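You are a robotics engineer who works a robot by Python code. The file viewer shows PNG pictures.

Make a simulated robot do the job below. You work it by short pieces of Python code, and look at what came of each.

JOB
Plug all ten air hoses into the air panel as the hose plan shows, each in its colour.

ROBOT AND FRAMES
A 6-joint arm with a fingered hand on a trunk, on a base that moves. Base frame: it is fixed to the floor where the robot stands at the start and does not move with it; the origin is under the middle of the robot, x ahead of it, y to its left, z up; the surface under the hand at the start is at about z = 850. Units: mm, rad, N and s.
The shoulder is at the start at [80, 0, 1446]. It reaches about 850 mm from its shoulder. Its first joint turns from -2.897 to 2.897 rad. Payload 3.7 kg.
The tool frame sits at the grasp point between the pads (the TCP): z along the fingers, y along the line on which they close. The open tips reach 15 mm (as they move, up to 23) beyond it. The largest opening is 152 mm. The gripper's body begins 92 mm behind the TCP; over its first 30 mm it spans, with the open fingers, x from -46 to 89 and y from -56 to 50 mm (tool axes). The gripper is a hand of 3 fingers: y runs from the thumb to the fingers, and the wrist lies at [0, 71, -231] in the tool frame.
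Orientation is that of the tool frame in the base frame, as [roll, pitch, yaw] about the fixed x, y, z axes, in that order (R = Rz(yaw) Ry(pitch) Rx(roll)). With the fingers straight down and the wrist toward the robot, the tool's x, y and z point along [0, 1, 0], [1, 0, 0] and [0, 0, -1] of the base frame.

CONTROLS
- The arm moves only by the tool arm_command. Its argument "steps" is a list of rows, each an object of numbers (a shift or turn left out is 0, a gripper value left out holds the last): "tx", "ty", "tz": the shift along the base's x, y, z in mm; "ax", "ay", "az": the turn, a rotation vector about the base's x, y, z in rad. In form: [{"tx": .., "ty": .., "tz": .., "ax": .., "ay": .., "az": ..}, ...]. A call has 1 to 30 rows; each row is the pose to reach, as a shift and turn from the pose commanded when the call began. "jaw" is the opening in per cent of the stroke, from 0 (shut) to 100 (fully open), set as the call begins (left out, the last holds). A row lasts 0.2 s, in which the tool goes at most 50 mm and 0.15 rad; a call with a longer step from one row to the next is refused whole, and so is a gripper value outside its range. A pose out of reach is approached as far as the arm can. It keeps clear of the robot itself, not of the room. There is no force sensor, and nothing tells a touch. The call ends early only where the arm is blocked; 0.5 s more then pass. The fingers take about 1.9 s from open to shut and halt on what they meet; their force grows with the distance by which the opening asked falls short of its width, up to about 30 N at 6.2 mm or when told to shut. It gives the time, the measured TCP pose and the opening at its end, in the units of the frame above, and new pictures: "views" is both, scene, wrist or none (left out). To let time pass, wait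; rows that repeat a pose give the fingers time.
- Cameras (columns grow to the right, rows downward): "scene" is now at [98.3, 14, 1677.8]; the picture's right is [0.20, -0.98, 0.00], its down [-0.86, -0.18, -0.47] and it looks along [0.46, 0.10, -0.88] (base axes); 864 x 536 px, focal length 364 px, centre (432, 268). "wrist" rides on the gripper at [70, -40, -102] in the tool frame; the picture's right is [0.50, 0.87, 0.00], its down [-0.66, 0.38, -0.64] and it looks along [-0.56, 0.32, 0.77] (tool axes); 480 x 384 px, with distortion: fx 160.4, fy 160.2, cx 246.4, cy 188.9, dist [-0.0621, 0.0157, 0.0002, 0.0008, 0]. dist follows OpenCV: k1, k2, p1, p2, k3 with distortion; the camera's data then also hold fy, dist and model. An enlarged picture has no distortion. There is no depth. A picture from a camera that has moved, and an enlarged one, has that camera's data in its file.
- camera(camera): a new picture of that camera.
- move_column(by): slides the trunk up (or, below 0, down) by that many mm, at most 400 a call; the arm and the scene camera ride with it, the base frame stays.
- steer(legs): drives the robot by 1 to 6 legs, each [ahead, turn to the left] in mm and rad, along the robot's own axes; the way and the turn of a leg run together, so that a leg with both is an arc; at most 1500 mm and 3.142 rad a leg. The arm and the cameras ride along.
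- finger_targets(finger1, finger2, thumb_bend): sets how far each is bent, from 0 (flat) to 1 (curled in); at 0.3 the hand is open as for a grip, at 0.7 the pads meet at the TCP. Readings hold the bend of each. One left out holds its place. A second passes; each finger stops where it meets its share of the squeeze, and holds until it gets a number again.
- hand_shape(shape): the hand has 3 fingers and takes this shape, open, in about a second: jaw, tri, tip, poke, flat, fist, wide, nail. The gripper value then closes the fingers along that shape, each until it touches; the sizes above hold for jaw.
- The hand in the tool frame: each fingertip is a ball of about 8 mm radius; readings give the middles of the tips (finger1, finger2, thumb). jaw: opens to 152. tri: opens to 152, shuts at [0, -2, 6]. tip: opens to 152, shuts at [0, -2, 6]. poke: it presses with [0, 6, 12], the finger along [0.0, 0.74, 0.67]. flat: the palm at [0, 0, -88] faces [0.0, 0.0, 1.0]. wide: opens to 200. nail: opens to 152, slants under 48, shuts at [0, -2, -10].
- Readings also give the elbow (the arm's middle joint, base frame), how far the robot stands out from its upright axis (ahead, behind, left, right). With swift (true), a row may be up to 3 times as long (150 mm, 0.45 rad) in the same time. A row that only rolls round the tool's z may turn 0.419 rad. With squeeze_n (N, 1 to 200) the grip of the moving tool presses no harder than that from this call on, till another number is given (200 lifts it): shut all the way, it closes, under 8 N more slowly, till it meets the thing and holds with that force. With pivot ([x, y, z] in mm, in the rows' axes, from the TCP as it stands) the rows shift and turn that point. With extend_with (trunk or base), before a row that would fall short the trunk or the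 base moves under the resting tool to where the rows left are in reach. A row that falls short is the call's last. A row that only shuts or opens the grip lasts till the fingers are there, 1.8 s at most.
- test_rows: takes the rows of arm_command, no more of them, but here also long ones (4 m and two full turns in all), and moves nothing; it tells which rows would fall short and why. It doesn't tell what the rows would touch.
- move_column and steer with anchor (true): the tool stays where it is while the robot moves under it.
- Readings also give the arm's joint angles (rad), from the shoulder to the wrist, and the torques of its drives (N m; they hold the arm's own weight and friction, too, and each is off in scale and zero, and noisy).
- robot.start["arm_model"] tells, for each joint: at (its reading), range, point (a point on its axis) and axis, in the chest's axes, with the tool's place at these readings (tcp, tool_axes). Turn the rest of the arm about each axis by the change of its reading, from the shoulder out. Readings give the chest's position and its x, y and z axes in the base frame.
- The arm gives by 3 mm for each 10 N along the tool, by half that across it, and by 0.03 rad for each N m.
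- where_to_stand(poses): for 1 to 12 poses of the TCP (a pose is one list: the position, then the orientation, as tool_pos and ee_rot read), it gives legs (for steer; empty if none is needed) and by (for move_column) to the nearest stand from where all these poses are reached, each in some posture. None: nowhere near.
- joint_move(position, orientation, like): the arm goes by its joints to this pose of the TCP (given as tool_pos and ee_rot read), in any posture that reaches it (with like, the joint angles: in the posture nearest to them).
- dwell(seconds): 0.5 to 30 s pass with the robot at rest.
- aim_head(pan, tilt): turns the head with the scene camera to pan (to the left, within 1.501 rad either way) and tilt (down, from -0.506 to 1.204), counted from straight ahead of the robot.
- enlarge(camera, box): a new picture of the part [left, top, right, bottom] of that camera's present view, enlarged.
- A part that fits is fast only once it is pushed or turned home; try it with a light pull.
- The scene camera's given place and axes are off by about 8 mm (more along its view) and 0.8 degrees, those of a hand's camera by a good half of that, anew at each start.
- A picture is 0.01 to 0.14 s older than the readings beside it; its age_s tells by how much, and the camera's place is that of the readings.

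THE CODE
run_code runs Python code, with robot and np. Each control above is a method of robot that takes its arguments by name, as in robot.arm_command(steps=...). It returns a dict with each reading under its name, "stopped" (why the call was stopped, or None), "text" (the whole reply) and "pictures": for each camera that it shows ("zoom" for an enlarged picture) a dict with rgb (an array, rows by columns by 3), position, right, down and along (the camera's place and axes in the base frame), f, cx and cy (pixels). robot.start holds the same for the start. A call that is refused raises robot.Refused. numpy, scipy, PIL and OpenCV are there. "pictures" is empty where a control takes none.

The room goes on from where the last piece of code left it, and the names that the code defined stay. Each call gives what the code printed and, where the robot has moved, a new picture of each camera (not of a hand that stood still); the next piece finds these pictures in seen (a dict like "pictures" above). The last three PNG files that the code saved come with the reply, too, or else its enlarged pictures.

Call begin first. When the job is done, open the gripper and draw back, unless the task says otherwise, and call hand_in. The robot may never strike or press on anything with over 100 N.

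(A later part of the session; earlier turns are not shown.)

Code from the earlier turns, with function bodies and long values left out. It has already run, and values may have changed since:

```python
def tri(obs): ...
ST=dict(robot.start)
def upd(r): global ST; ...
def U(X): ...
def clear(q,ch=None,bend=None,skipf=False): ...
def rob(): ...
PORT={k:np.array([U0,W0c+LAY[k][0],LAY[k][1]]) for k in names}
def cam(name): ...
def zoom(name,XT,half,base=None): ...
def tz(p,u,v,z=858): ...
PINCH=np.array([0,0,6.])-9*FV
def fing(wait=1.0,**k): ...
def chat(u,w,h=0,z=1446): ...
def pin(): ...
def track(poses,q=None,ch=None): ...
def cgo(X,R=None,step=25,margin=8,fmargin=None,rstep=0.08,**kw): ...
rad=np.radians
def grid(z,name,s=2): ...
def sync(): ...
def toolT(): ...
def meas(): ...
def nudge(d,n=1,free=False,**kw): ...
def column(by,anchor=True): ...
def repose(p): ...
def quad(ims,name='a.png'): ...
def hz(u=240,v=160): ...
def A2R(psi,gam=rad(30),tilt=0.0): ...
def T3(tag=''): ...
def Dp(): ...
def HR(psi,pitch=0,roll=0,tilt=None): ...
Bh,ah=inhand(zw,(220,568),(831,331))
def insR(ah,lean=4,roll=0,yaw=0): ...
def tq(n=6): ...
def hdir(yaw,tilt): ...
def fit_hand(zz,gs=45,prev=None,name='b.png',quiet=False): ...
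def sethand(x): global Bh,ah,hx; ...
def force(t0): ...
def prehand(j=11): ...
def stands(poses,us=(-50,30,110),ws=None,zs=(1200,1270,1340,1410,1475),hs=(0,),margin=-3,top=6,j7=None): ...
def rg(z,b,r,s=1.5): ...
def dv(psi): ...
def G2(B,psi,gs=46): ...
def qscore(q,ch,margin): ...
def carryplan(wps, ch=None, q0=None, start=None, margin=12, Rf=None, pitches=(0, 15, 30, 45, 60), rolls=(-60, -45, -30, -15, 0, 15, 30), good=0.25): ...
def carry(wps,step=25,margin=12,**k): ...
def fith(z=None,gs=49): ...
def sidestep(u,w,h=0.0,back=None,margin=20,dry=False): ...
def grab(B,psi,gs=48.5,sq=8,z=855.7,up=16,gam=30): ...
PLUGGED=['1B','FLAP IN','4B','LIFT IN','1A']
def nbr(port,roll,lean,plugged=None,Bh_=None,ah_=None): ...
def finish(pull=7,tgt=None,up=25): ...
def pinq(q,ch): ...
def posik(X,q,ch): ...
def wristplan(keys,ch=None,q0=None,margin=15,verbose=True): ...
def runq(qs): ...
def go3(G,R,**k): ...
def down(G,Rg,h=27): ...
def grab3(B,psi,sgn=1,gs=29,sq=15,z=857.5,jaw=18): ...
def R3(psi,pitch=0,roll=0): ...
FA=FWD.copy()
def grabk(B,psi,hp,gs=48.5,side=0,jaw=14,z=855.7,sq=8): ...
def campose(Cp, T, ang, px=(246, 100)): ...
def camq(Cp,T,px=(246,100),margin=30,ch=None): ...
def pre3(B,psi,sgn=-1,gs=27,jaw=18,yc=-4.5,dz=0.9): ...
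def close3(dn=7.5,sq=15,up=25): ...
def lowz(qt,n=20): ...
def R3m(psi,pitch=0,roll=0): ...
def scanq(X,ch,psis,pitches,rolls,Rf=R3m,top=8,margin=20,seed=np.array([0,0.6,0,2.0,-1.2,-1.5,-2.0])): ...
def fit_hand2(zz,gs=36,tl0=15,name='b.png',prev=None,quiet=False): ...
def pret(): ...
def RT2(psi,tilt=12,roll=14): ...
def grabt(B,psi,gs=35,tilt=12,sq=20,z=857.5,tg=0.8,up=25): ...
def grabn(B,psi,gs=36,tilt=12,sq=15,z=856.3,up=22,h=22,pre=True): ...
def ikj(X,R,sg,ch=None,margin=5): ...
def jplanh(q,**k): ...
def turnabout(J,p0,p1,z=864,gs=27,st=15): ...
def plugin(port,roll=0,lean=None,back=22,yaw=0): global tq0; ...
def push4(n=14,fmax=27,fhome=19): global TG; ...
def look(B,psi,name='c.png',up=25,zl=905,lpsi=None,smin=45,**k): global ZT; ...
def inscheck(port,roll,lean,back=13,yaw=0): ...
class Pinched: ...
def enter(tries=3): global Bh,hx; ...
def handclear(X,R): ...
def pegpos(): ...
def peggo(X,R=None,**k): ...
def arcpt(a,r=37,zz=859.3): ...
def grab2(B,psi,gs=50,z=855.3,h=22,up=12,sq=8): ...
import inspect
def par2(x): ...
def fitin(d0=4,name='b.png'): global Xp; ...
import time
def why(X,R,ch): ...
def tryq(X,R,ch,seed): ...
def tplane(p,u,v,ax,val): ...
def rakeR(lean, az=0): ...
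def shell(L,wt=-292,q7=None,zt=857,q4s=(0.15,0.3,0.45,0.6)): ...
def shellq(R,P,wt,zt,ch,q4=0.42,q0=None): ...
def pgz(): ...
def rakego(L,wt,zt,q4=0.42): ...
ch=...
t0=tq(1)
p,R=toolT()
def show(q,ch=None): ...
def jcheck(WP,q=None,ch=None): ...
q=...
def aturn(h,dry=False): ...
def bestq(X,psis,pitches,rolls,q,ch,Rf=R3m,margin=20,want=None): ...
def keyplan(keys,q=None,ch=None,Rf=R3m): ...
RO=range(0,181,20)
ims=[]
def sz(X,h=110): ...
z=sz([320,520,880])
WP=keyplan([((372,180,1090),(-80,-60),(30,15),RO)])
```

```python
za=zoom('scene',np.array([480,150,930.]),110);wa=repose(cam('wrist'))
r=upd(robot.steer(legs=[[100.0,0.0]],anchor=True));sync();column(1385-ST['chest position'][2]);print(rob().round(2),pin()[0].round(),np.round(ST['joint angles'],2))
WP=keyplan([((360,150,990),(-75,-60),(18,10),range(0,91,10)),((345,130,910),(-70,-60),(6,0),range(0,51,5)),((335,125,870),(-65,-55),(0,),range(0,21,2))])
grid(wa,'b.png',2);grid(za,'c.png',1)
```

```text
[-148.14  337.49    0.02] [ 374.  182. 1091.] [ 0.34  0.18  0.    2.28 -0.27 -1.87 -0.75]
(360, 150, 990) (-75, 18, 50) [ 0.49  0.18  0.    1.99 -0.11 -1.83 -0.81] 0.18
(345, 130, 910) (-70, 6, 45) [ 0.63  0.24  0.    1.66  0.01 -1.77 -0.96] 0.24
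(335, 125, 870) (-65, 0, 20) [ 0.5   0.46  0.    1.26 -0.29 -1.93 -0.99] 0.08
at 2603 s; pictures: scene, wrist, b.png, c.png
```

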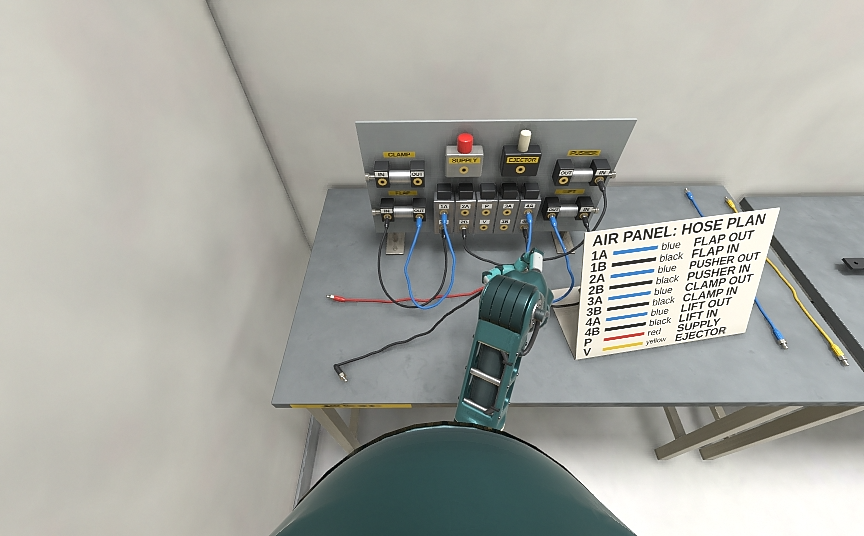

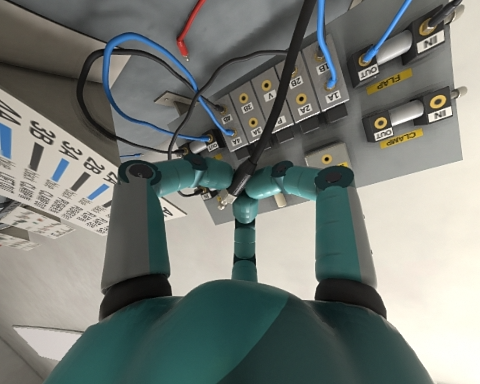

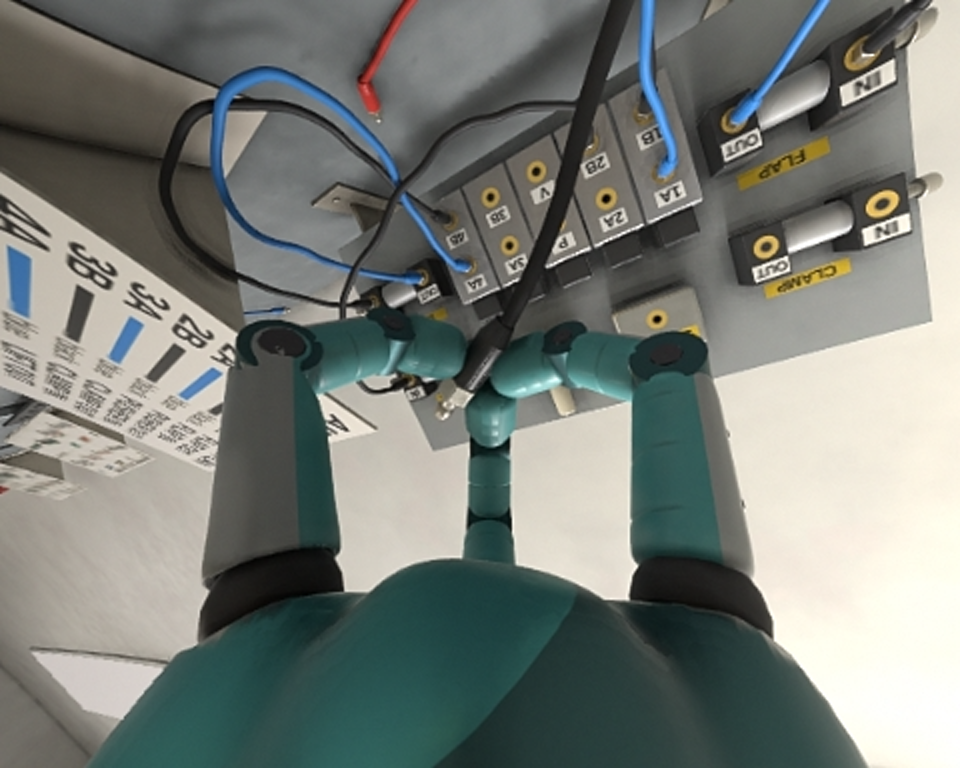

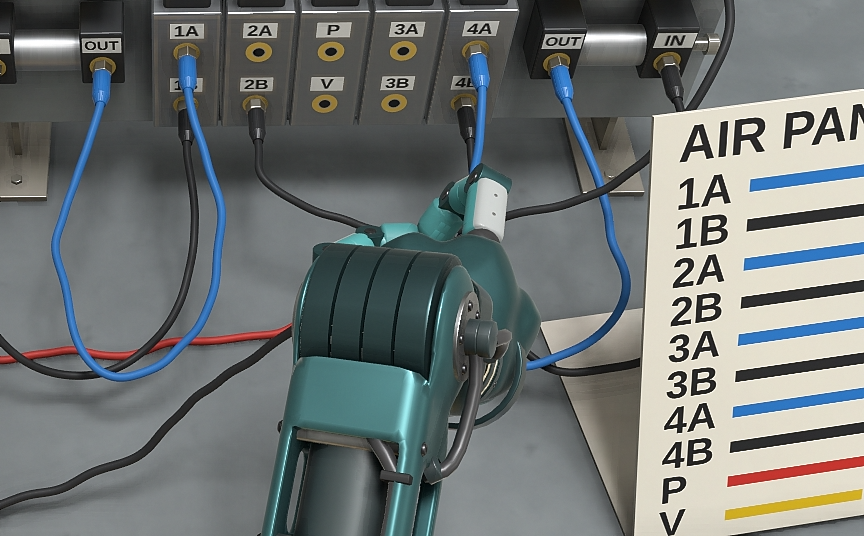

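```python
qq=WP[-1]
for zc in (1385,1420,1450):
  ch=chat(*rob(),zc)
  for ps_ in (-65,-80):
    for ro in (0,5,10):
        q,e=tryq(np.array([328,130,860.]),R3m(ps_,0,ro),ch,qq);print(zc,ps_,ro,round(e,1),q.round(2),clear(q,ch,skipf=True))
```

```text
1385 -65 0 0.0 [ 0.37  0.65  0.    0.86 -0.52 -1.98 -0.89] (56.0, 'sign', 40)
1385 -65 5 0.0 [ 0.4   0.58  0.    1.   -0.48 -1.98 -0.93] (53.6, 'sign', 40)
1385 -65 10 0.0 [ 0.44  0.53  0.    1.11 -0.42 -1.97 -0.95] (51.7, 'sign', 40)
1385 -80 0 4.7 [ 0.4   0.72  0.    0.72 -0.39 -2.01 -0.62] (48.7, 'sign', 40)
1385 -80 5 12.5 [ 0.42  0.63  0.    0.92 -0.36 -2.01 -0.66] (46.7, 'sign', 40)
1385 -80 10 10.7 [ 0.45  0.55  0.    1.06 -0.32 -2.01 -0.69] (47.6, 'sign', 40)
1420 -65 0 0.0 [ 0.37  0.71  0.    0.59 -0.49 -1.8  -0.78] (56.0, 'sign', 40)
1420 -65 5 0.0 [ 0.4   0.61  0.    0.8  -0.45 -1.83 -0.85] (53.6, 'sign', 40)
1420 -65 10 0.0 [ 0.44  0.55  0.    0.94 -0.4  -1.83 -0.89] (51.7, 'sign', 40)
1420 -80 0 1.6 [ 0.4   0.9   0.    0.18 -0.35 -1.69 -0.49] (50.4, 'sign', 40)
1420 -80 5 0.0 [ 0.42  0.67  0.    0.69 -0.34 -1.87 -0.6 ] (49.7, 'sign', 40)
1420 -80 10 0.0 [ 0.45  0.58  0.    0.88 -0.3  -1.89 -0.64] (50.6, 'sign', 40)
1450 -65 0 8.9 [ 0.37  0.95  0.    0.03 -0.47 -1.43 -0.59] (47.9, 'sign', 40)
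1450 -65 5 0.0 [ 0.4   0.69  0.    0.52 -0.44 -1.65 -0.76] (53.6, 'sign', 40)
1450 -65 10 0.0 [ 0.44  0.59  0.    0.74 -0.39 -1.69 -0.83] (51.7, 'sign', 40)
1450 -80 0 20.7 [ 0.4   0.74  0.    0.46 -0.34 -1.8  -0.53] (62.0, 'sign', 40)
1450 -80 5 2.5 [ 0.42  0.86  0.    0.16 -0.32 -1.55 -0.49] (51.2, 'sign', 40)
1450 -80 10 0.0 [ 0.45  0.63  0.    0.66 -0.29 -1.73 -0.59] (50.5, 'sign', 40)
at 2603 s; pictures: none, as the robot has not moved
```

```python
column(1408-ST['chest position'][2])
WP=keyplan([((355,155,990),(-75,-60),(18,10),range(20,61,10)),((338,138,915),(-68,-60),(6,0),range(10,26,5)),((330,132,878),(-65,),(0,),(4,))])
runq(jcheck(WP));z=sz([320,400,860],170);grid(z,'c.png',1)
cgo([328,132,862],R3m(-65,0,1),step=5,fmargin=0);T3(Dp())
upd(robot.arm_command(steps=[{}]*4,jaw=18));nudge([0,0,30],3);T3(Dp())
```

```text
(355, 155, 990) (-75, 18, 50) [ 0.49  0.14  0.    1.97 -0.11 -1.77 -0.81] 0.23
(338, 138, 915) (-60, 6, 25) [ 0.48  0.36  0.    1.52 -0.29 -1.93 -1.08] 0.08
none (330, 132, 878)
worst (41.6, 'table', 33)
26.3 2609.7 15.1 [0.76, 0.76, 0.56] [[8.4, 4.7, -14.2], [-7.6, 3.6, -15.1], [0.2, -20.7, -8.6]]
Traceback (most recent call last):
  File "code428", line 5, in <module>
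    upd(robot.arm_command(steps=[{}]*4,jaw=18));nudge([0,0,30],3);T3(Dp())
                                                ~~~~~^^^^^^^^^^^^
  File "code44", line 20, in nudge
    p,R=toolT();return runposes([(p+np.array(d,float)*(i+1)/n,R) for i in range(n)],free=free,**kw)
                       ~~~~~~~~^^^^^^^^^^^^^^^^^^^^^^^^^^^^^^^^^^^^^^^^^^^^^^^^^^^^^^^^^^^^^^^^^^^^
  File "code57", line 2, in runposes
    track(poses)
    ~~~~~^^^^^^^
  File "code30", line 14, in track
    assert e<1.0,('unreachable',p.round(),q2.round(2),e)
           ^^^^^
AssertionError: ('unreachable', array([329., 140., 882.]), array([ 0.37,  0.62,  0.  ,  0.97, -0.53, -2.01, -0.92]), np.float64(10.780647894738989))
at 2612 s; pictures: scene, wrist, c.png
```

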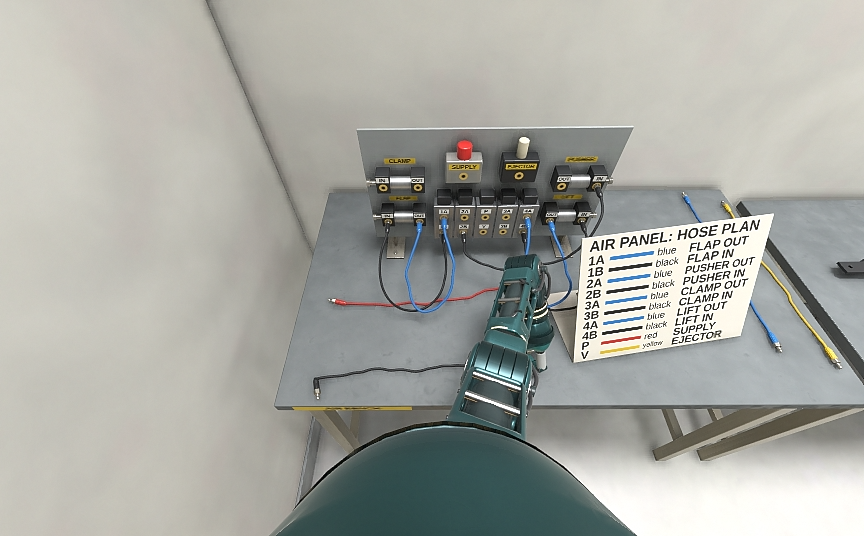

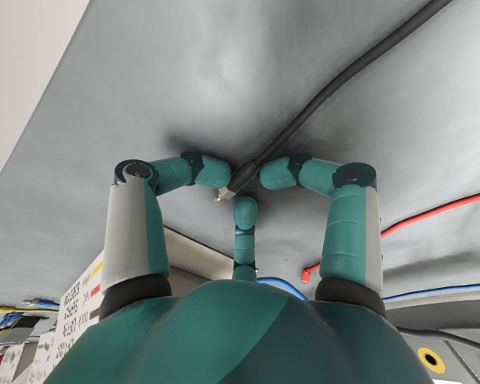

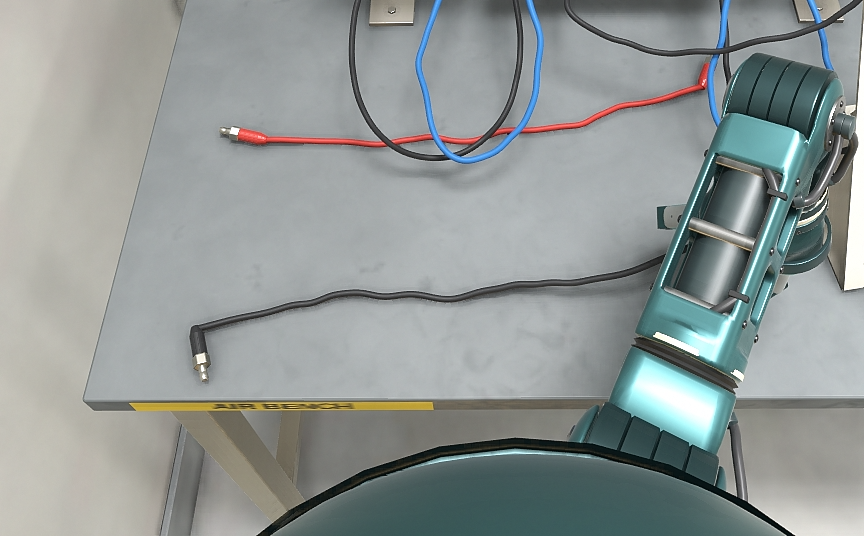

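```python
column(60,anchor=False);FWD=FA;prehand(14)
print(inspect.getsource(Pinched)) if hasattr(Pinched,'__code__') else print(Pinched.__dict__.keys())
BhT=np.array([-48.,-33,-6]);ahT=hdir(rad(34),0)
with Pinched():
    for ro in (-50,-45,-40,-35,-30,-20,-10,0,10,20): print(ro,nbr('3B',ro,1.5,PLUGGED,BhT,ahT))
```

```text
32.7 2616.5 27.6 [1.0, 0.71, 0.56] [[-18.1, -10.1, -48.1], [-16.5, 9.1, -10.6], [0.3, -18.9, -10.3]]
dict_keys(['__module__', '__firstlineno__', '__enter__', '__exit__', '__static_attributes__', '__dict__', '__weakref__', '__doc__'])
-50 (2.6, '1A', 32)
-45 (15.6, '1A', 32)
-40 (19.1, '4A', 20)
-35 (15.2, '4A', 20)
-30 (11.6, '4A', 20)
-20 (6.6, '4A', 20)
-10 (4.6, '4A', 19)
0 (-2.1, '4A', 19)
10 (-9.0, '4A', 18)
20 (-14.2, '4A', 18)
at 2616 s; pictures: scene, wrist
```

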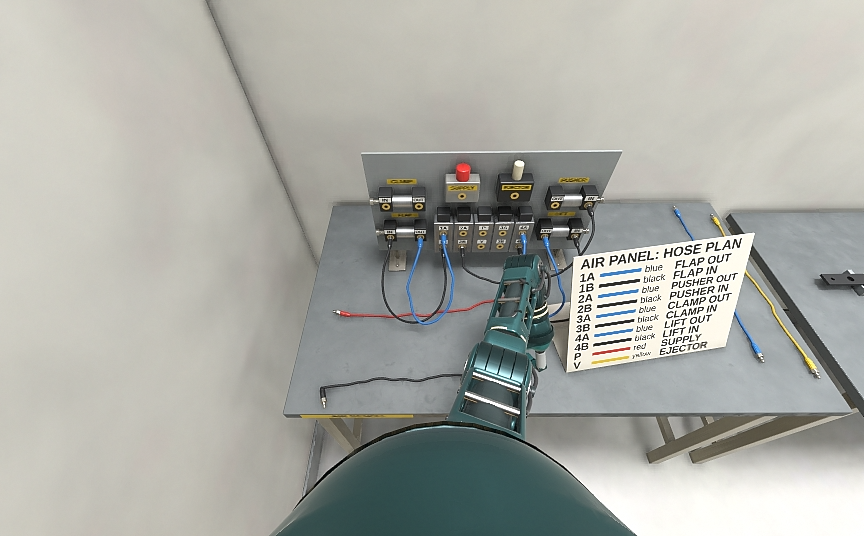

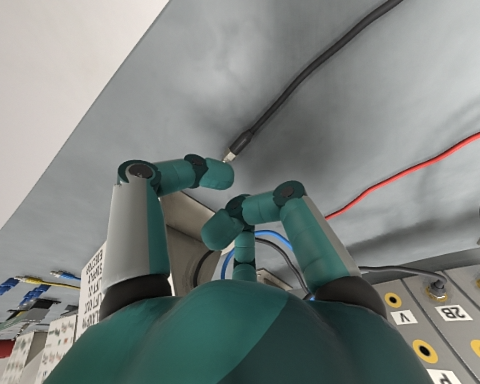

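```python
def curve3(pa,A,pb,Bp):
    Bp=np.array(Bp,float);Bd=np.vstack([np.linspace(a,b,20) for a,b in zip(Bp,Bp[1:])])
    for a in A:
        X,e=min((tri([(pa,*a),(pb,*b)]) for b in Bd),key=lambda r:sum(r[1]));print(U(X).round(),e)
curve3(wa,np.array([(578,105),(520,105),(470,122),(430,160),(400,190),(365,250),(345,300)])/2,za,[(257,140),(259,170),(280,192),(320,212),(360,225),(430,226),(510,215),(560,205),(600,192),(650,155),(700,100),(728,30)])
zk=repose(zoom('wrist',np.array([335,125,856.]),60));grid(zk,'c.png',1.5)
```

```text
[588. 267. 936.] [0.0, 0.0]
[523. 226. 941.] [0.0, 0.0]
[515. 190. 936.] [0.4, 0.4]
[504. 156. 948.] [0.3, 0.3]
[502. 125. 954.] [0.6, 0.6]
[489.  82. 983.] [0.2, 0.2]
[ 483.   47. 1009.] [0.1, 0.1]
at 2616 s; pictures: c.png
```

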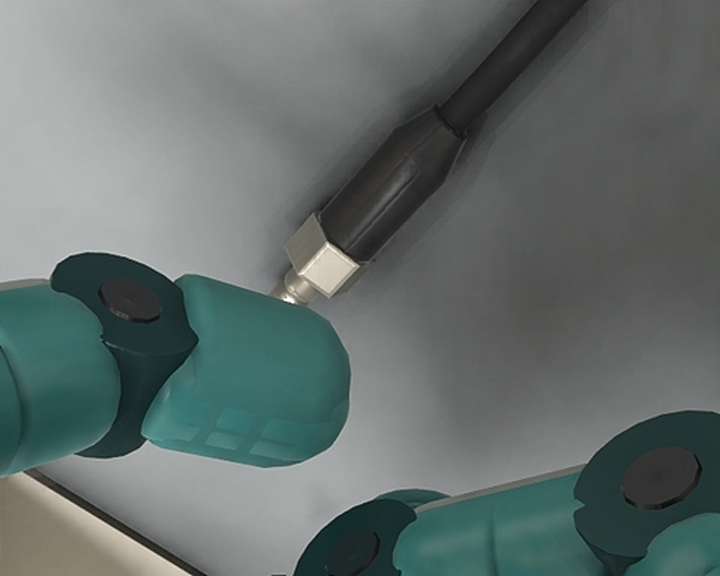

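```python
B,psi=rg(zk,(283,300),(455,120));B,psi,s=fit_table2(zk,B,psi,'b.png')
BhS=np.array([-37.,-25.4,-12]);ahS=hdir(rad(34),rad(-5))
def insposes(port,roll,lean=0,Bh_=BhS,ah_=ahS,ds=(-15,5)):
    R=insR(ah_,lean,roll,0);return [(PORT[port]+[d,0,0]+R@(PINCH-Bh_),R) for d in ds]
G=B-38*dv(psi)
poses=[(G,A2R(psi)),(G+[0,0,60],A2R(psi)),((450,205,1030),HR(-15,0,-20,0))]+insposes('3B',-35,-3)
t_=time.time()
with Pinched():
    o=stands(poses,us=(-100,-50,0,50),ws=(200,270,340),zs=(1270,1330,1390,1450),hs=(0,),j7=-1,top=8)
    print([nbr('3B',ro,-3,PLUGGED,BhS,ahS) for ro in (-40,-35,-30)])
print(time.time()-t_)
```

```text
rough [324.9 111.  856.6] -77.2 47.9
table fit [326.  110.4 856.2] psi -75.8 pitch 0.6 score 43
[(16.7, '4A', 20), (13.4, '4A', 20), (10.7, '4A', 20)]
2.6493451595306396
at 2616 s; pictures: b.png
```

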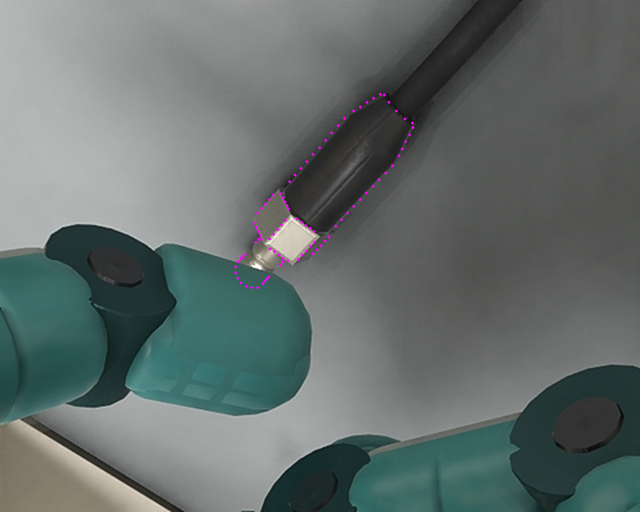

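```python
t_=time.time()
with Pinched():
    print('pick');o1=stands(poses[:2],us=(-150,-100,-50,0),ws=(270,340,410),zs=(1330,1390,1450),hs=(0,),j7=-1,top=8)
    print('port');o2=stands(poses[3:],us=(-50,20,90),ws=(130,200,270,340),zs=(1270,1330,1390,1450),hs=(0,),j7=-1,top=12)
print(time.time()-t_)
```

```text
pick
(0.19, -100, 410, 0, 1450, array([ 0.49,  0.48,  0.  ,  0.89, -0.66, -1.61, -1.21]))
(0.16, -50, 410, 0, 1450, array([ 0.55,  0.31,  0.  ,  1.17, -0.68, -1.66, -1.32]))
(0.11, -150, 340, 0, 1450, array([ 0.3 ,  0.57,  0.  ,  0.72, -0.6 , -1.65, -1.01]))
(0.07, -150, 410, 0, 1390, array([ 0.44,  0.61,  0.  ,  0.89, -0.66, -1.74, -1.25]))
(0.05, -100, 340, 0, 1450, array([ 0.34,  0.36,  0.  ,  1.09, -0.63, -1.76, -1.13]))
(0.03, -50, 340, 0, 1450, array([ 0.39,  0.2 ,  0.  ,  1.33, -0.65, -1.8 , -1.22]))
(0.03, 0, 340, 0, 1450, array([ 0.45,  0.06,  0.  ,  1.51, -0.67, -1.8 , -1.3 ]))
(0.02, -100, 410, 0, 1390, array([ 0.49,  0.43,  0.  ,  1.21, -0.68, -1.82, -1.37]))
port
4.313008069992065
at 2616 s; pictures: none, as the robot has not moved
```

```python
with Pinched():
  for (u,w,z) in ((20,200,1330),(20,340,1330),(90,270,1400)):
    ch=chat(u,w,0,z)
    for nm,(Bq,aq,le) in dict(S=(BhS,ahS,-3),S0=(BhS,ahS,2),T=(BhT,ahT,1.5)).items():
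        X,R=insposes('3B',-35,le,Bq,aq,(5 if nm!='T' else 11,))[0];q,e=tryq(X,R,ch,[0,0.7,0,1.2,-0.6,-1.4,-2.0]);print(u,w,z,nm,round(e,1),q.round(2),clear(q,ch,skipf=True),clear(q,ch))
```

```text
20 200 1330 S 0.0 [-0.3   0.56  0.    1.3  -1.23 -1.63 -2.25] (-14.8, 'parts', 37) (-14.8, 'parts', 37)
20 200 1330 S0 0.0 [-0.3   0.5   0.    1.4  -1.24 -1.57 -2.23] (-4.9, 'parts', 37) (-4.9, 'parts', 37)
20 200 1330 T 0.0 [-0.32  0.49  0.    1.43 -1.24 -1.59 -2.26] (1.6, 'parts', 37) (1.6, 'parts', 37)
20 340 1330 S 0.0 [ 0.    0.5   0.    1.42 -1.12 -1.38 -2.41] (-14.8, 'parts', 37) (-14.8, 'parts', 37)
20 340 1330 S0 0.0 [ 0.01  0.43  0.    1.5  -1.11 -1.31 -2.39] (-4.9, 'parts', 37) (-4.9, 'parts', 37)
20 340 1330 T 0.0 [ 0.    0.42  0.    1.55 -1.11 -1.34 -2.41] (1.6, 'parts', 37) (1.6, 'parts', 37)
90 270 1400 S 0.0 [-0.18  0.27  0.    1.52 -1.2  -1.49 -2.22] (-14.8, 'parts', 37) (-14.8, 'parts', 37)
90 270 1400 S0 0.0 [-0.18  0.21  0.    1.58 -1.21 -1.42 -2.17] (-4.9, 'parts', 37) (-4.9, 'parts', 37)
90 270 1400 T 0.0 [-0.19  0.2   0.    1.62 -1.21 -1.45 -2.2 ] (1.6, 'parts', 37) (1.6, 'parts', 37)
at 2616 s; pictures: none, as the robot has not moved
```

```python
G=B-48.5*dv(psi)
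poses=[(G,A2R(psi)),(G+[0,0,35],A2R(psi))]+insposes('3B',-35,2.5,BhT,ahT,(-15,11))
with Pinched():
    o=stands(poses,us=(-80,-40,0),ws=(300,350,400),zs=(1390,1420,1450,1475),hs=(0,),j7=-1,top=8)
import dis
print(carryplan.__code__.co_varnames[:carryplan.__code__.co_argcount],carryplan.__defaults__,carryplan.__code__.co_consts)
```

```text
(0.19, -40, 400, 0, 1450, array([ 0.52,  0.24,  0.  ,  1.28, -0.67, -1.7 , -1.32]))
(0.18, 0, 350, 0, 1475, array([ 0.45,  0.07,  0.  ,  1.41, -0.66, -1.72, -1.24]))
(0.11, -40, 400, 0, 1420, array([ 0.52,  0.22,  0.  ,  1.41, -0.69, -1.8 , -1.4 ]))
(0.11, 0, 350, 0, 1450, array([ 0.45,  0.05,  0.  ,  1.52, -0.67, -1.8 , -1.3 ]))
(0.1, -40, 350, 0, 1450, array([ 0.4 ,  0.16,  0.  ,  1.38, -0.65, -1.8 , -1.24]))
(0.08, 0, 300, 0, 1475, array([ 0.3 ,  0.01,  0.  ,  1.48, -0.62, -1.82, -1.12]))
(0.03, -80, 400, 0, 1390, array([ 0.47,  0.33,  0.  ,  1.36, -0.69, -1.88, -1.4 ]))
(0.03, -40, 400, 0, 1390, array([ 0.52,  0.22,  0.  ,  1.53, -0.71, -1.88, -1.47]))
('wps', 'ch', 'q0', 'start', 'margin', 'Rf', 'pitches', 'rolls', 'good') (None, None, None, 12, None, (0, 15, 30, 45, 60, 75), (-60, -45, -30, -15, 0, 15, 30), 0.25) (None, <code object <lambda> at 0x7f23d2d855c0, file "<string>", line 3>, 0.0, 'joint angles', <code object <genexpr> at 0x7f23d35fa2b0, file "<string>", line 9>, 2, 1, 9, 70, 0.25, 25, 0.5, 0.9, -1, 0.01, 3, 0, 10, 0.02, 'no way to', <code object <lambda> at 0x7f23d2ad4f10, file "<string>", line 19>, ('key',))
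at 2616 s; pictures: none, as the robot has not moved
```

```python
print(ST['chest position'][2],pin()[0].round())
cgo([315,165,915],A2R(psi,rad(30),rad(10)),rstep=0.1)
sidestep(-22,368,0.0)
if ST['chest position'][2]<1455: column(1465-ST['chest position'][2])
B,psi=look(B,psi,up=10)
```

```text
1462.6 [327. 133. 922.]
rob [-21.22 364.82   0.  ] hand [317. 167. 917.] None
table fit [328.  111.6 856.7] psi -75.0 pitch 0.2 score 69
at 2627 s; pictures: scene, wrist, c.png
```

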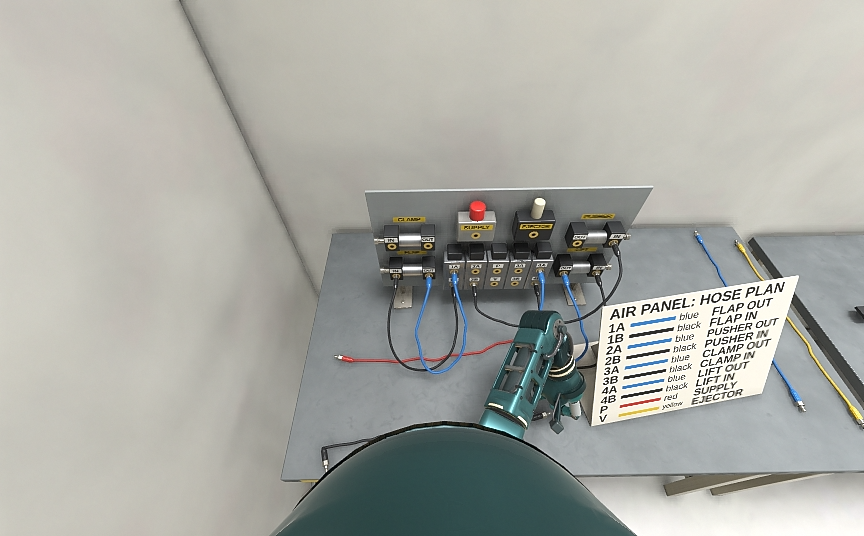

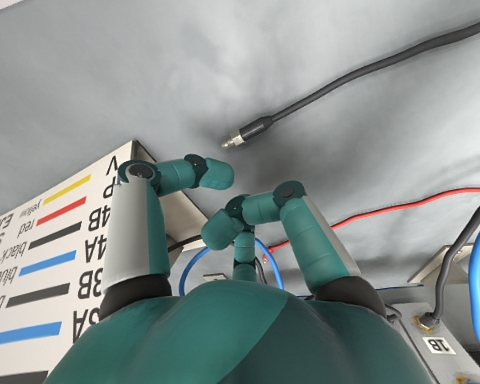

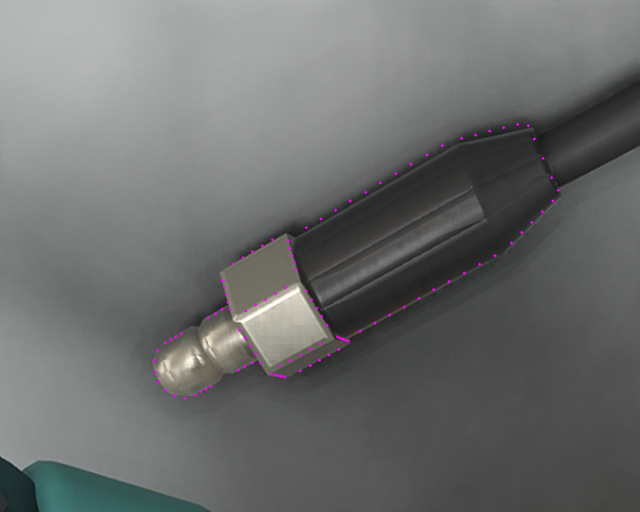

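```python
s=grab(B,psi);print(s,Dp())
```

```text
23.4 2631.1 3.7 [0.83, 0.72, 0.6] [[-4.8, -3.4, -18.8], [-11.6, 7.4, -8.6], [0.7, -12.5, -9.3]]
16.0 2635.3 22.9 [1.0, 0.75, 0.96] [[-18.4, -11.1, -47.5], [-7.9, 5.7, -12.6], [-0.1, -8.2, -14.3]]
hand fit [-42.1 -26.   -4.3] yaw 32.4 tilt 7.4 gs 46.2 off [ 0.6 -0.2  3.2] score 0
0.0 16.0
at 2636 s; pictures: scene, wrist, a.png, b.png
```

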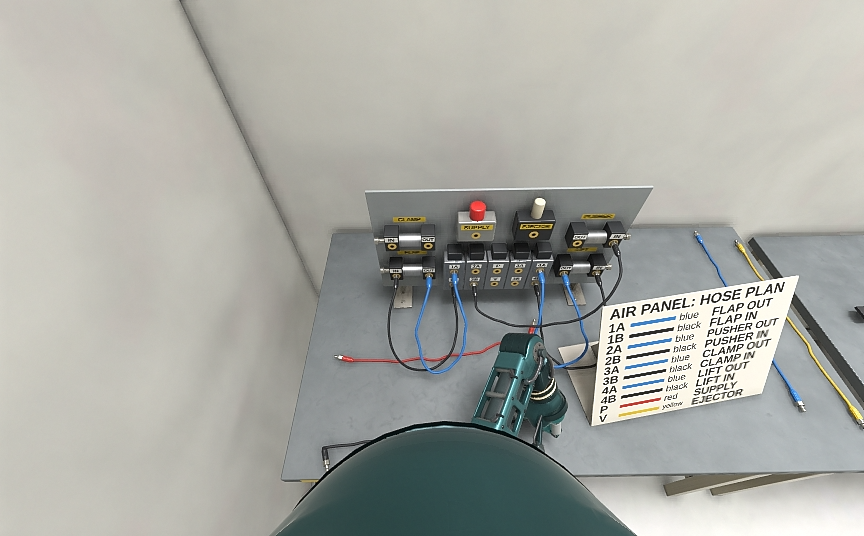

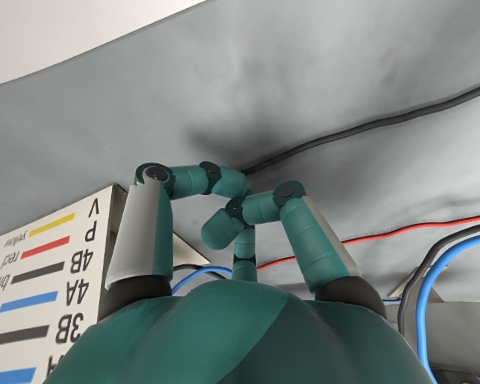

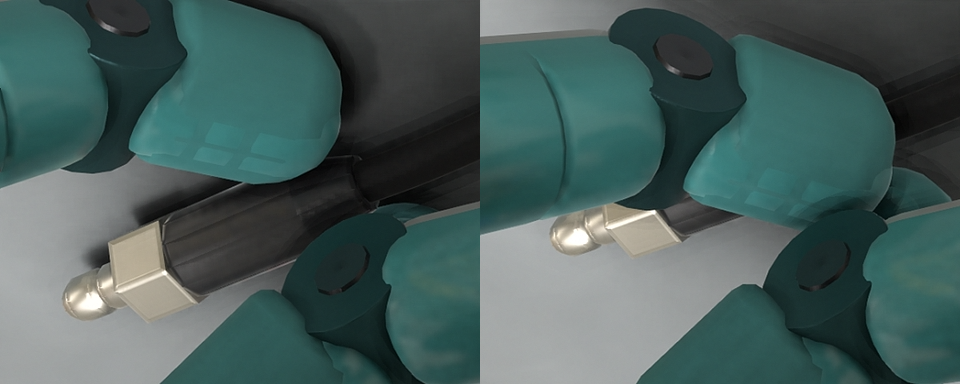

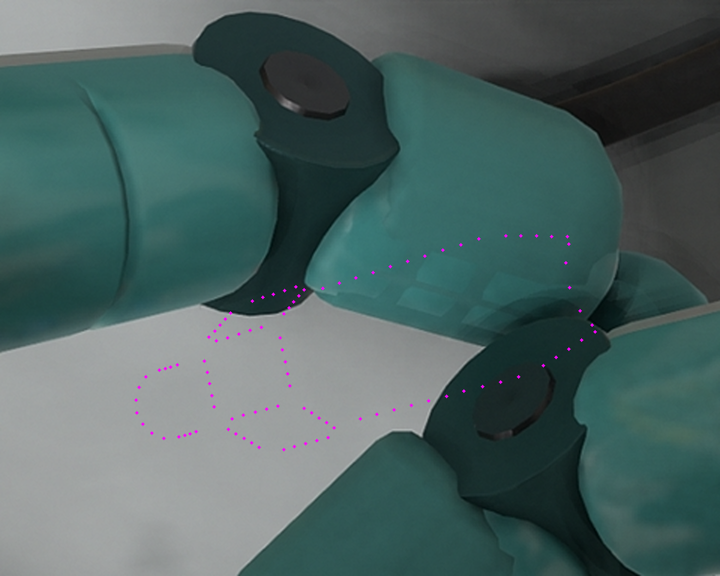

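```python
nudge([0,0,12],2);prehand(12)
B,psi=look(B,psi,up=5)
```

```text
28.8 2640.6 26.9 [1.0, 0.71, 0.57] [[-18.5, -11.0, -47.2], [-14.5, 8.5, -10.5], [-0.3, -16.6, -10.2]]
table fit [326.7 109.6 856.7] psi -79.5 pitch -0.3 score 65
at 2642 s; pictures: scene, wrist, c.png
```

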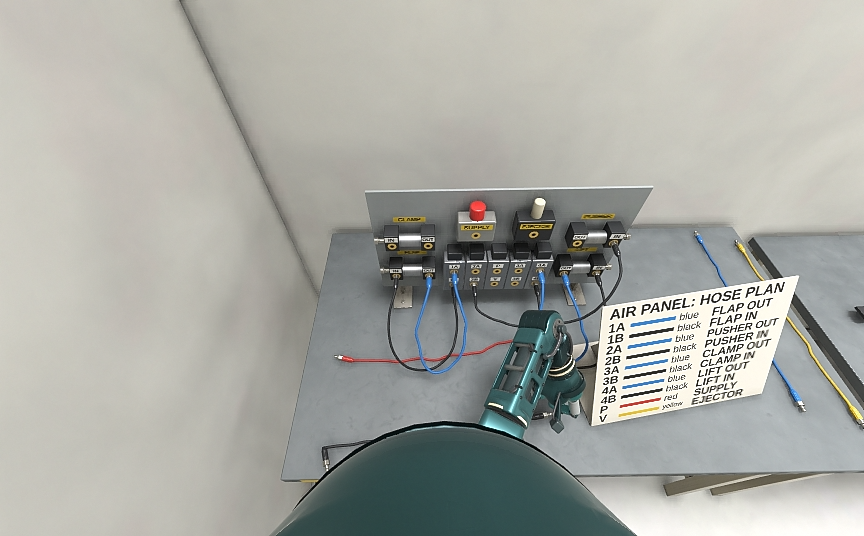

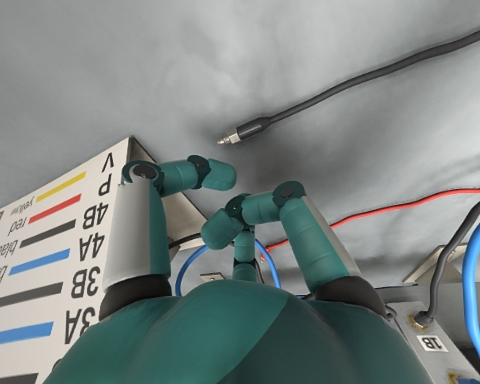

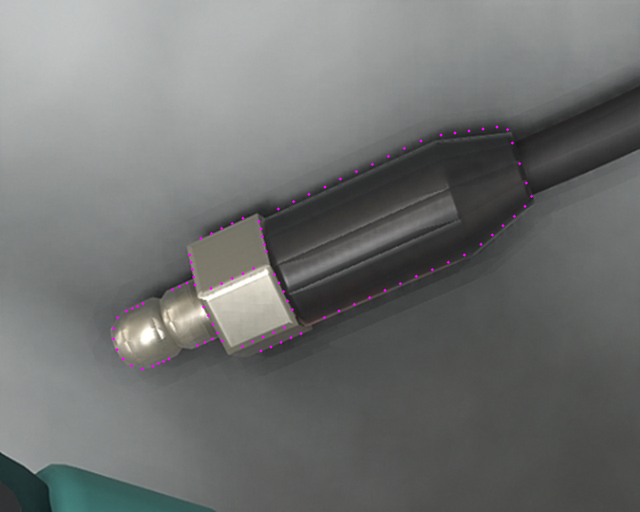

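```python
def tipsrel(B,psi):
    p,R=toolT();off=meas()-pin()[0];d=dv(psi);l=np.array([-d[1],d[0],0])
    return [np.round([-(p+off+R@np.array(k)-B)@d,(p+off+R@np.array(k)-B)@l,(p+off+R@np.array(k))[2]],1).tolist() for k in ST['fingertips'][1:]]
def grab4(B,psi,gs=50.5,sq=8,z=855.5,up=16,gam=30,lat=0):
    global t0
    G=G2(B,psi,gs)+lat*dv(psi+np.pi/2);G[2]=z;Rg=A2R(psi,rad(gam),0)
    cgo(G+[0,0,27],Rg);cgo(G+[0,0,6],Rg,step=7,fmargin=-8);t0=tq(1);nudge([0,0,-6],3);print('open',tipsrel(B,psi),force(t0).round(0))
    ims=[hz(218,192)['rgb']]
    upd(robot.arm_command(steps=[{'tz':0.01}],jaw=0,squeeze_n=sq));T3(Dp());print('shut',tipsrel(B,psi));ims.append(hz(218,192)['rgb']);upd(robot.finger_targets(finger1=1.0));T3(Dp());ims.append(hz(218,192)['rgb']);nudge([0,0,up],2)
    for i in range(4):
        fing(finger1=1.0,wait=0)
        if ST['bend'][0]>0.98: break
    T3(Dp());nudge([0,0,12],2);zz=hz(218,192);ims.append(zz['rgb']);quad(ims);x,s=fit_hand(zz,gs=52);sethand(x);return s
s=grab4(B,psi)
```

```text
open [[49.5, 14.0, 859.2], [49.2, -14.9, 858.9]] [ 1. -0. -5.]
22.1 2646.4 0.8 [0.82, 0.72, 0.61] [[-4.7, -2.7, -18.0], [-12.0, 6.8, -8.3], [-0.5, -12.1, -8.5]]
shut [[50.4, 11.9, 858.0], [50.9, -10.2, 858.2]]
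22.4 2647.4 0.1 [0.83, 0.73, 0.61] [[-6.8, -3.3, -18.8], [-11.7, 6.5, -8.8], [-0.2, -12.7, -8.9]]
17.8 2650.8 25.3 [0.99, 0.74, 0.9] [[-18.7, -11.8, -45.2], [-8.8, 4.9, -9.8], [-0.5, -10.8, -10.3]]
hand fit [-50.6 -36.1  -6.6] yaw 35.9 tilt 0.8 gs 56.7 off [0.  0.  2.7] score 6
at 2652 s; pictures: scene, wrist, a.png, b.png
```

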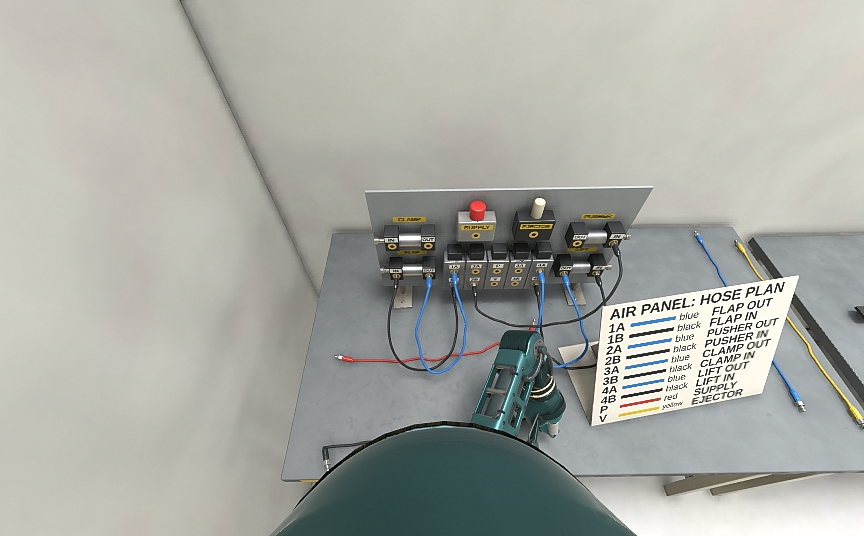

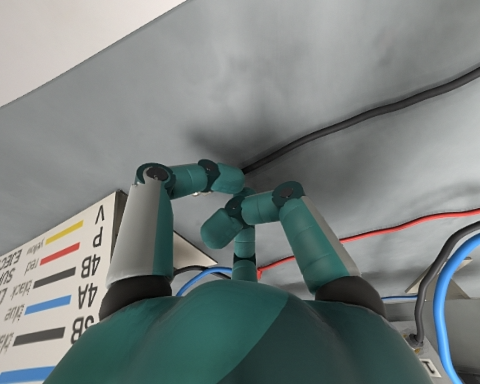

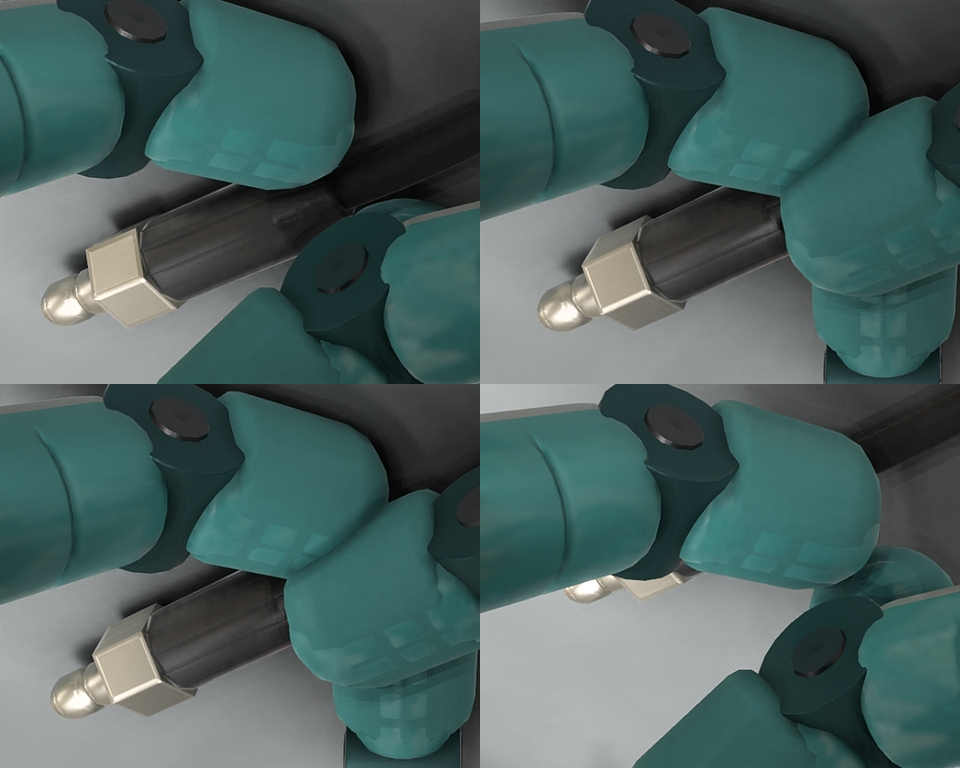

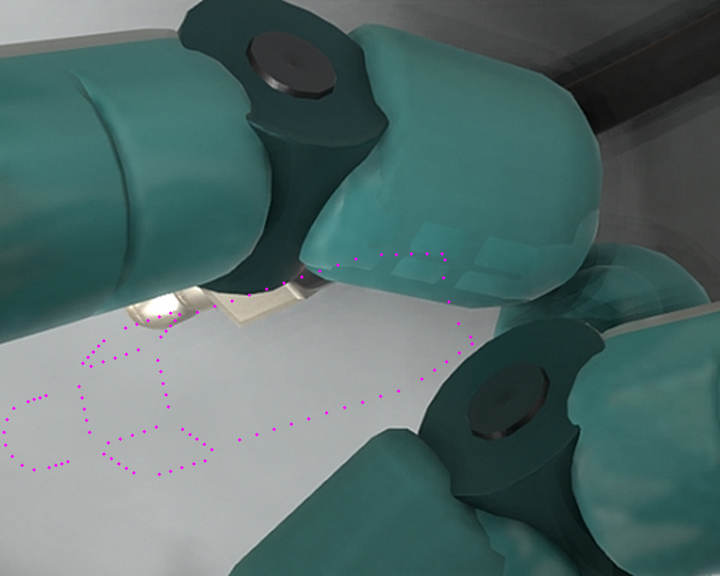

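```python
nudge([0,0,12],2);prehand(11)
B,psi=look(B,psi,up=5)
s=grab4(B,psi,z=858.2)
```

```text
28.4 2656.0 27.4 [1.0, 0.72, 0.58] [[-18.5, -11.4, -47.8], [-13.8, 8.2, -10.5], [0.0, -16.6, -10.4]]
table fit [326.  109.5 855.4] psi -80.1 pitch 0.2 score 64
open [[49.6, 13.9, 858.1], [49.2, -14.5, 858.0]] [ 0. -0. -2.]
21.0 2661.7 0.1 [0.83, 0.72, 0.61] [[-4.8, -2.4, -19.1], [-11.0, 7.0, -8.0], [0.0, -10.9, -7.7]]
shut [[50.7, 11.2, 858.3], [51.3, -9.8, 858.0]]
20.9 2662.8 11.0 [0.91, 0.73, 0.62] [[-13.7, -7.8, -30.0], [-10.5, 7.7, -9.2], [-0.3, -10.5, -7.5]]
21.8 2664.6 27.9 [0.99, 0.72, 0.63] [[-19.4, -10.8, -46.2], [-12.5, 7.1, -7.8], [0.7, -10.2, -6.0]]
hand fit [-49.1 -29.4  -0.8] yaw 32.9 tilt 3.5 gs 51.6 off [0.1 0.1 2.9] score 48
at 2665 s; pictures: scene, wrist, c.png, a.png, b.png
```

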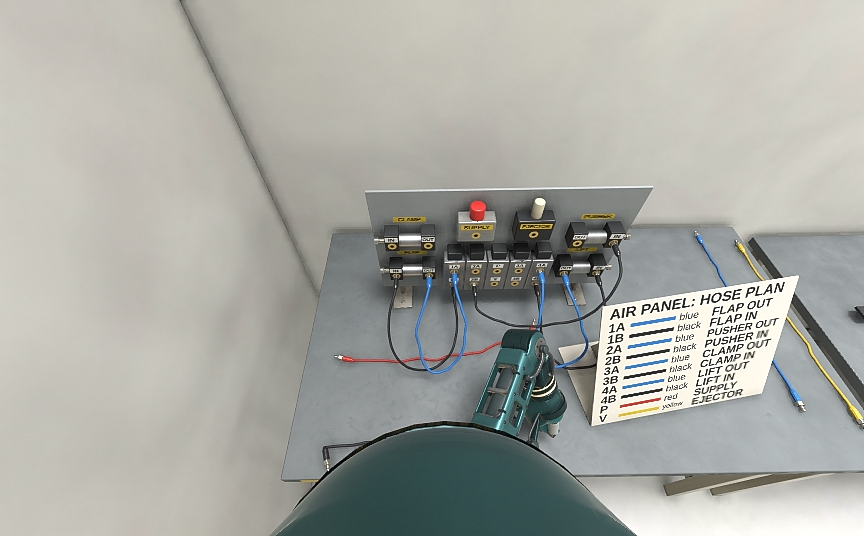

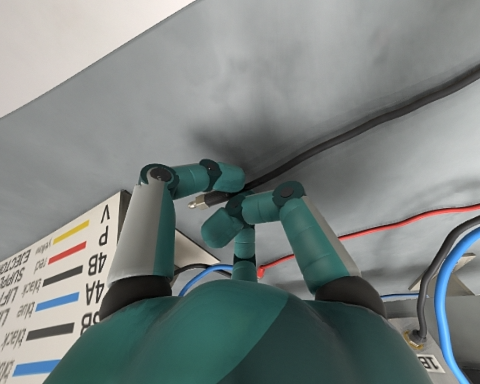

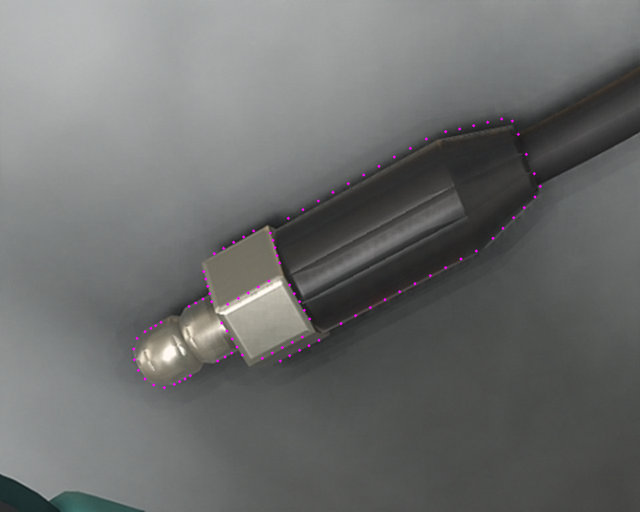

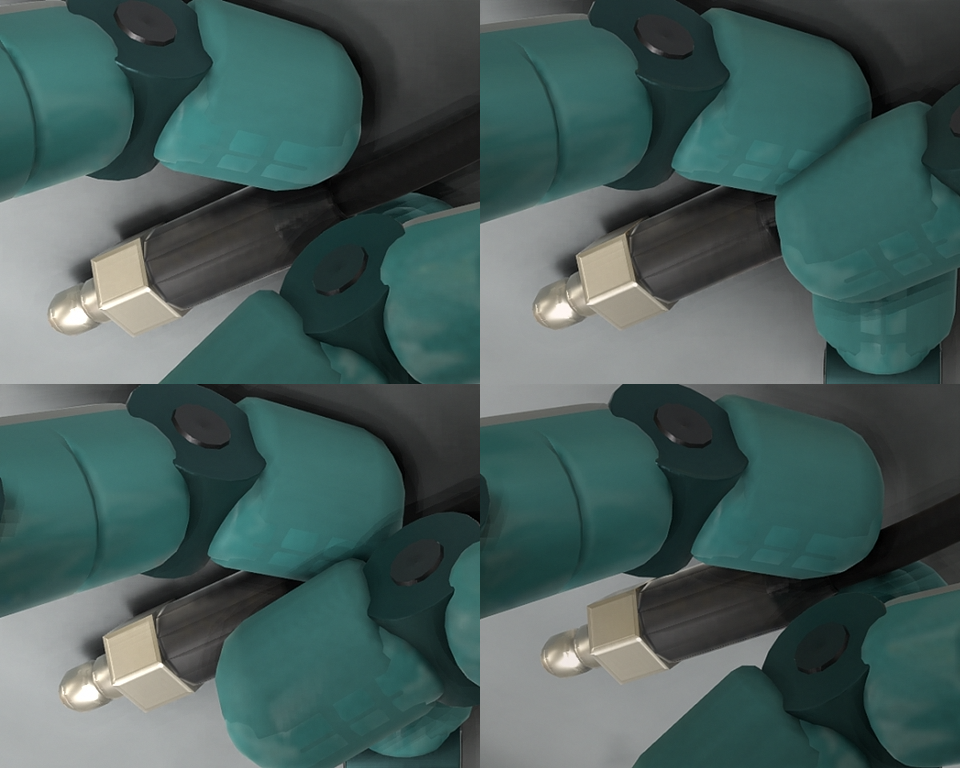

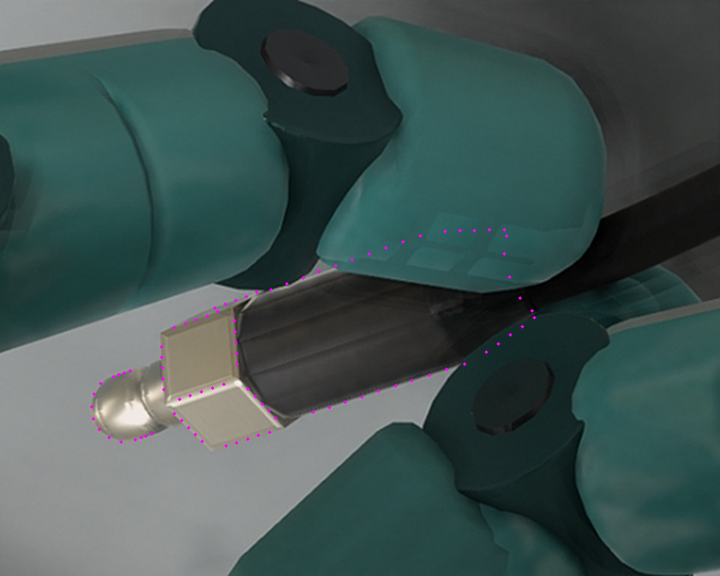

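```python
carry([((335,185,960),-60,0,0),((400,212,1025),-30,0,-15),((480,212,1030),-10,0,-30)],margin=8)
T3(Dp());s=fith();print(np.round(ST['joint angles'],2));print(toolT()[1]@ah)
```

```text
[([335.0, 185.0, 960.0], -60, 0, 0, 0.08), ([400.0, 212.0, 1025.0], -30, 0, -15, 0.08), ([480.0, 212.0, 1030.0], -10, 0, -30, 0.3)] [-0.03  0.34  0.    1.51 -1.15 -1.54 -2.16]
21.8 2669.8 28.6 [1.0, 0.72, 0.63] [[-19.3, -11.3, -46.4], [-12.5, 7.1, -7.8], [0.7, -10.2, -6.0]]
hand fit [-44.9 -34.5  -9. ] yaw 40.8 tilt -5.5 gs 51.0 off [-0.5  0.2  2.8] score 48
[-0.03  0.33  0.    1.52 -1.15 -1.54 -2.16]
[ 0.943 -0.282  0.176]
at 2670 s; pictures: scene, wrist, b.png
```

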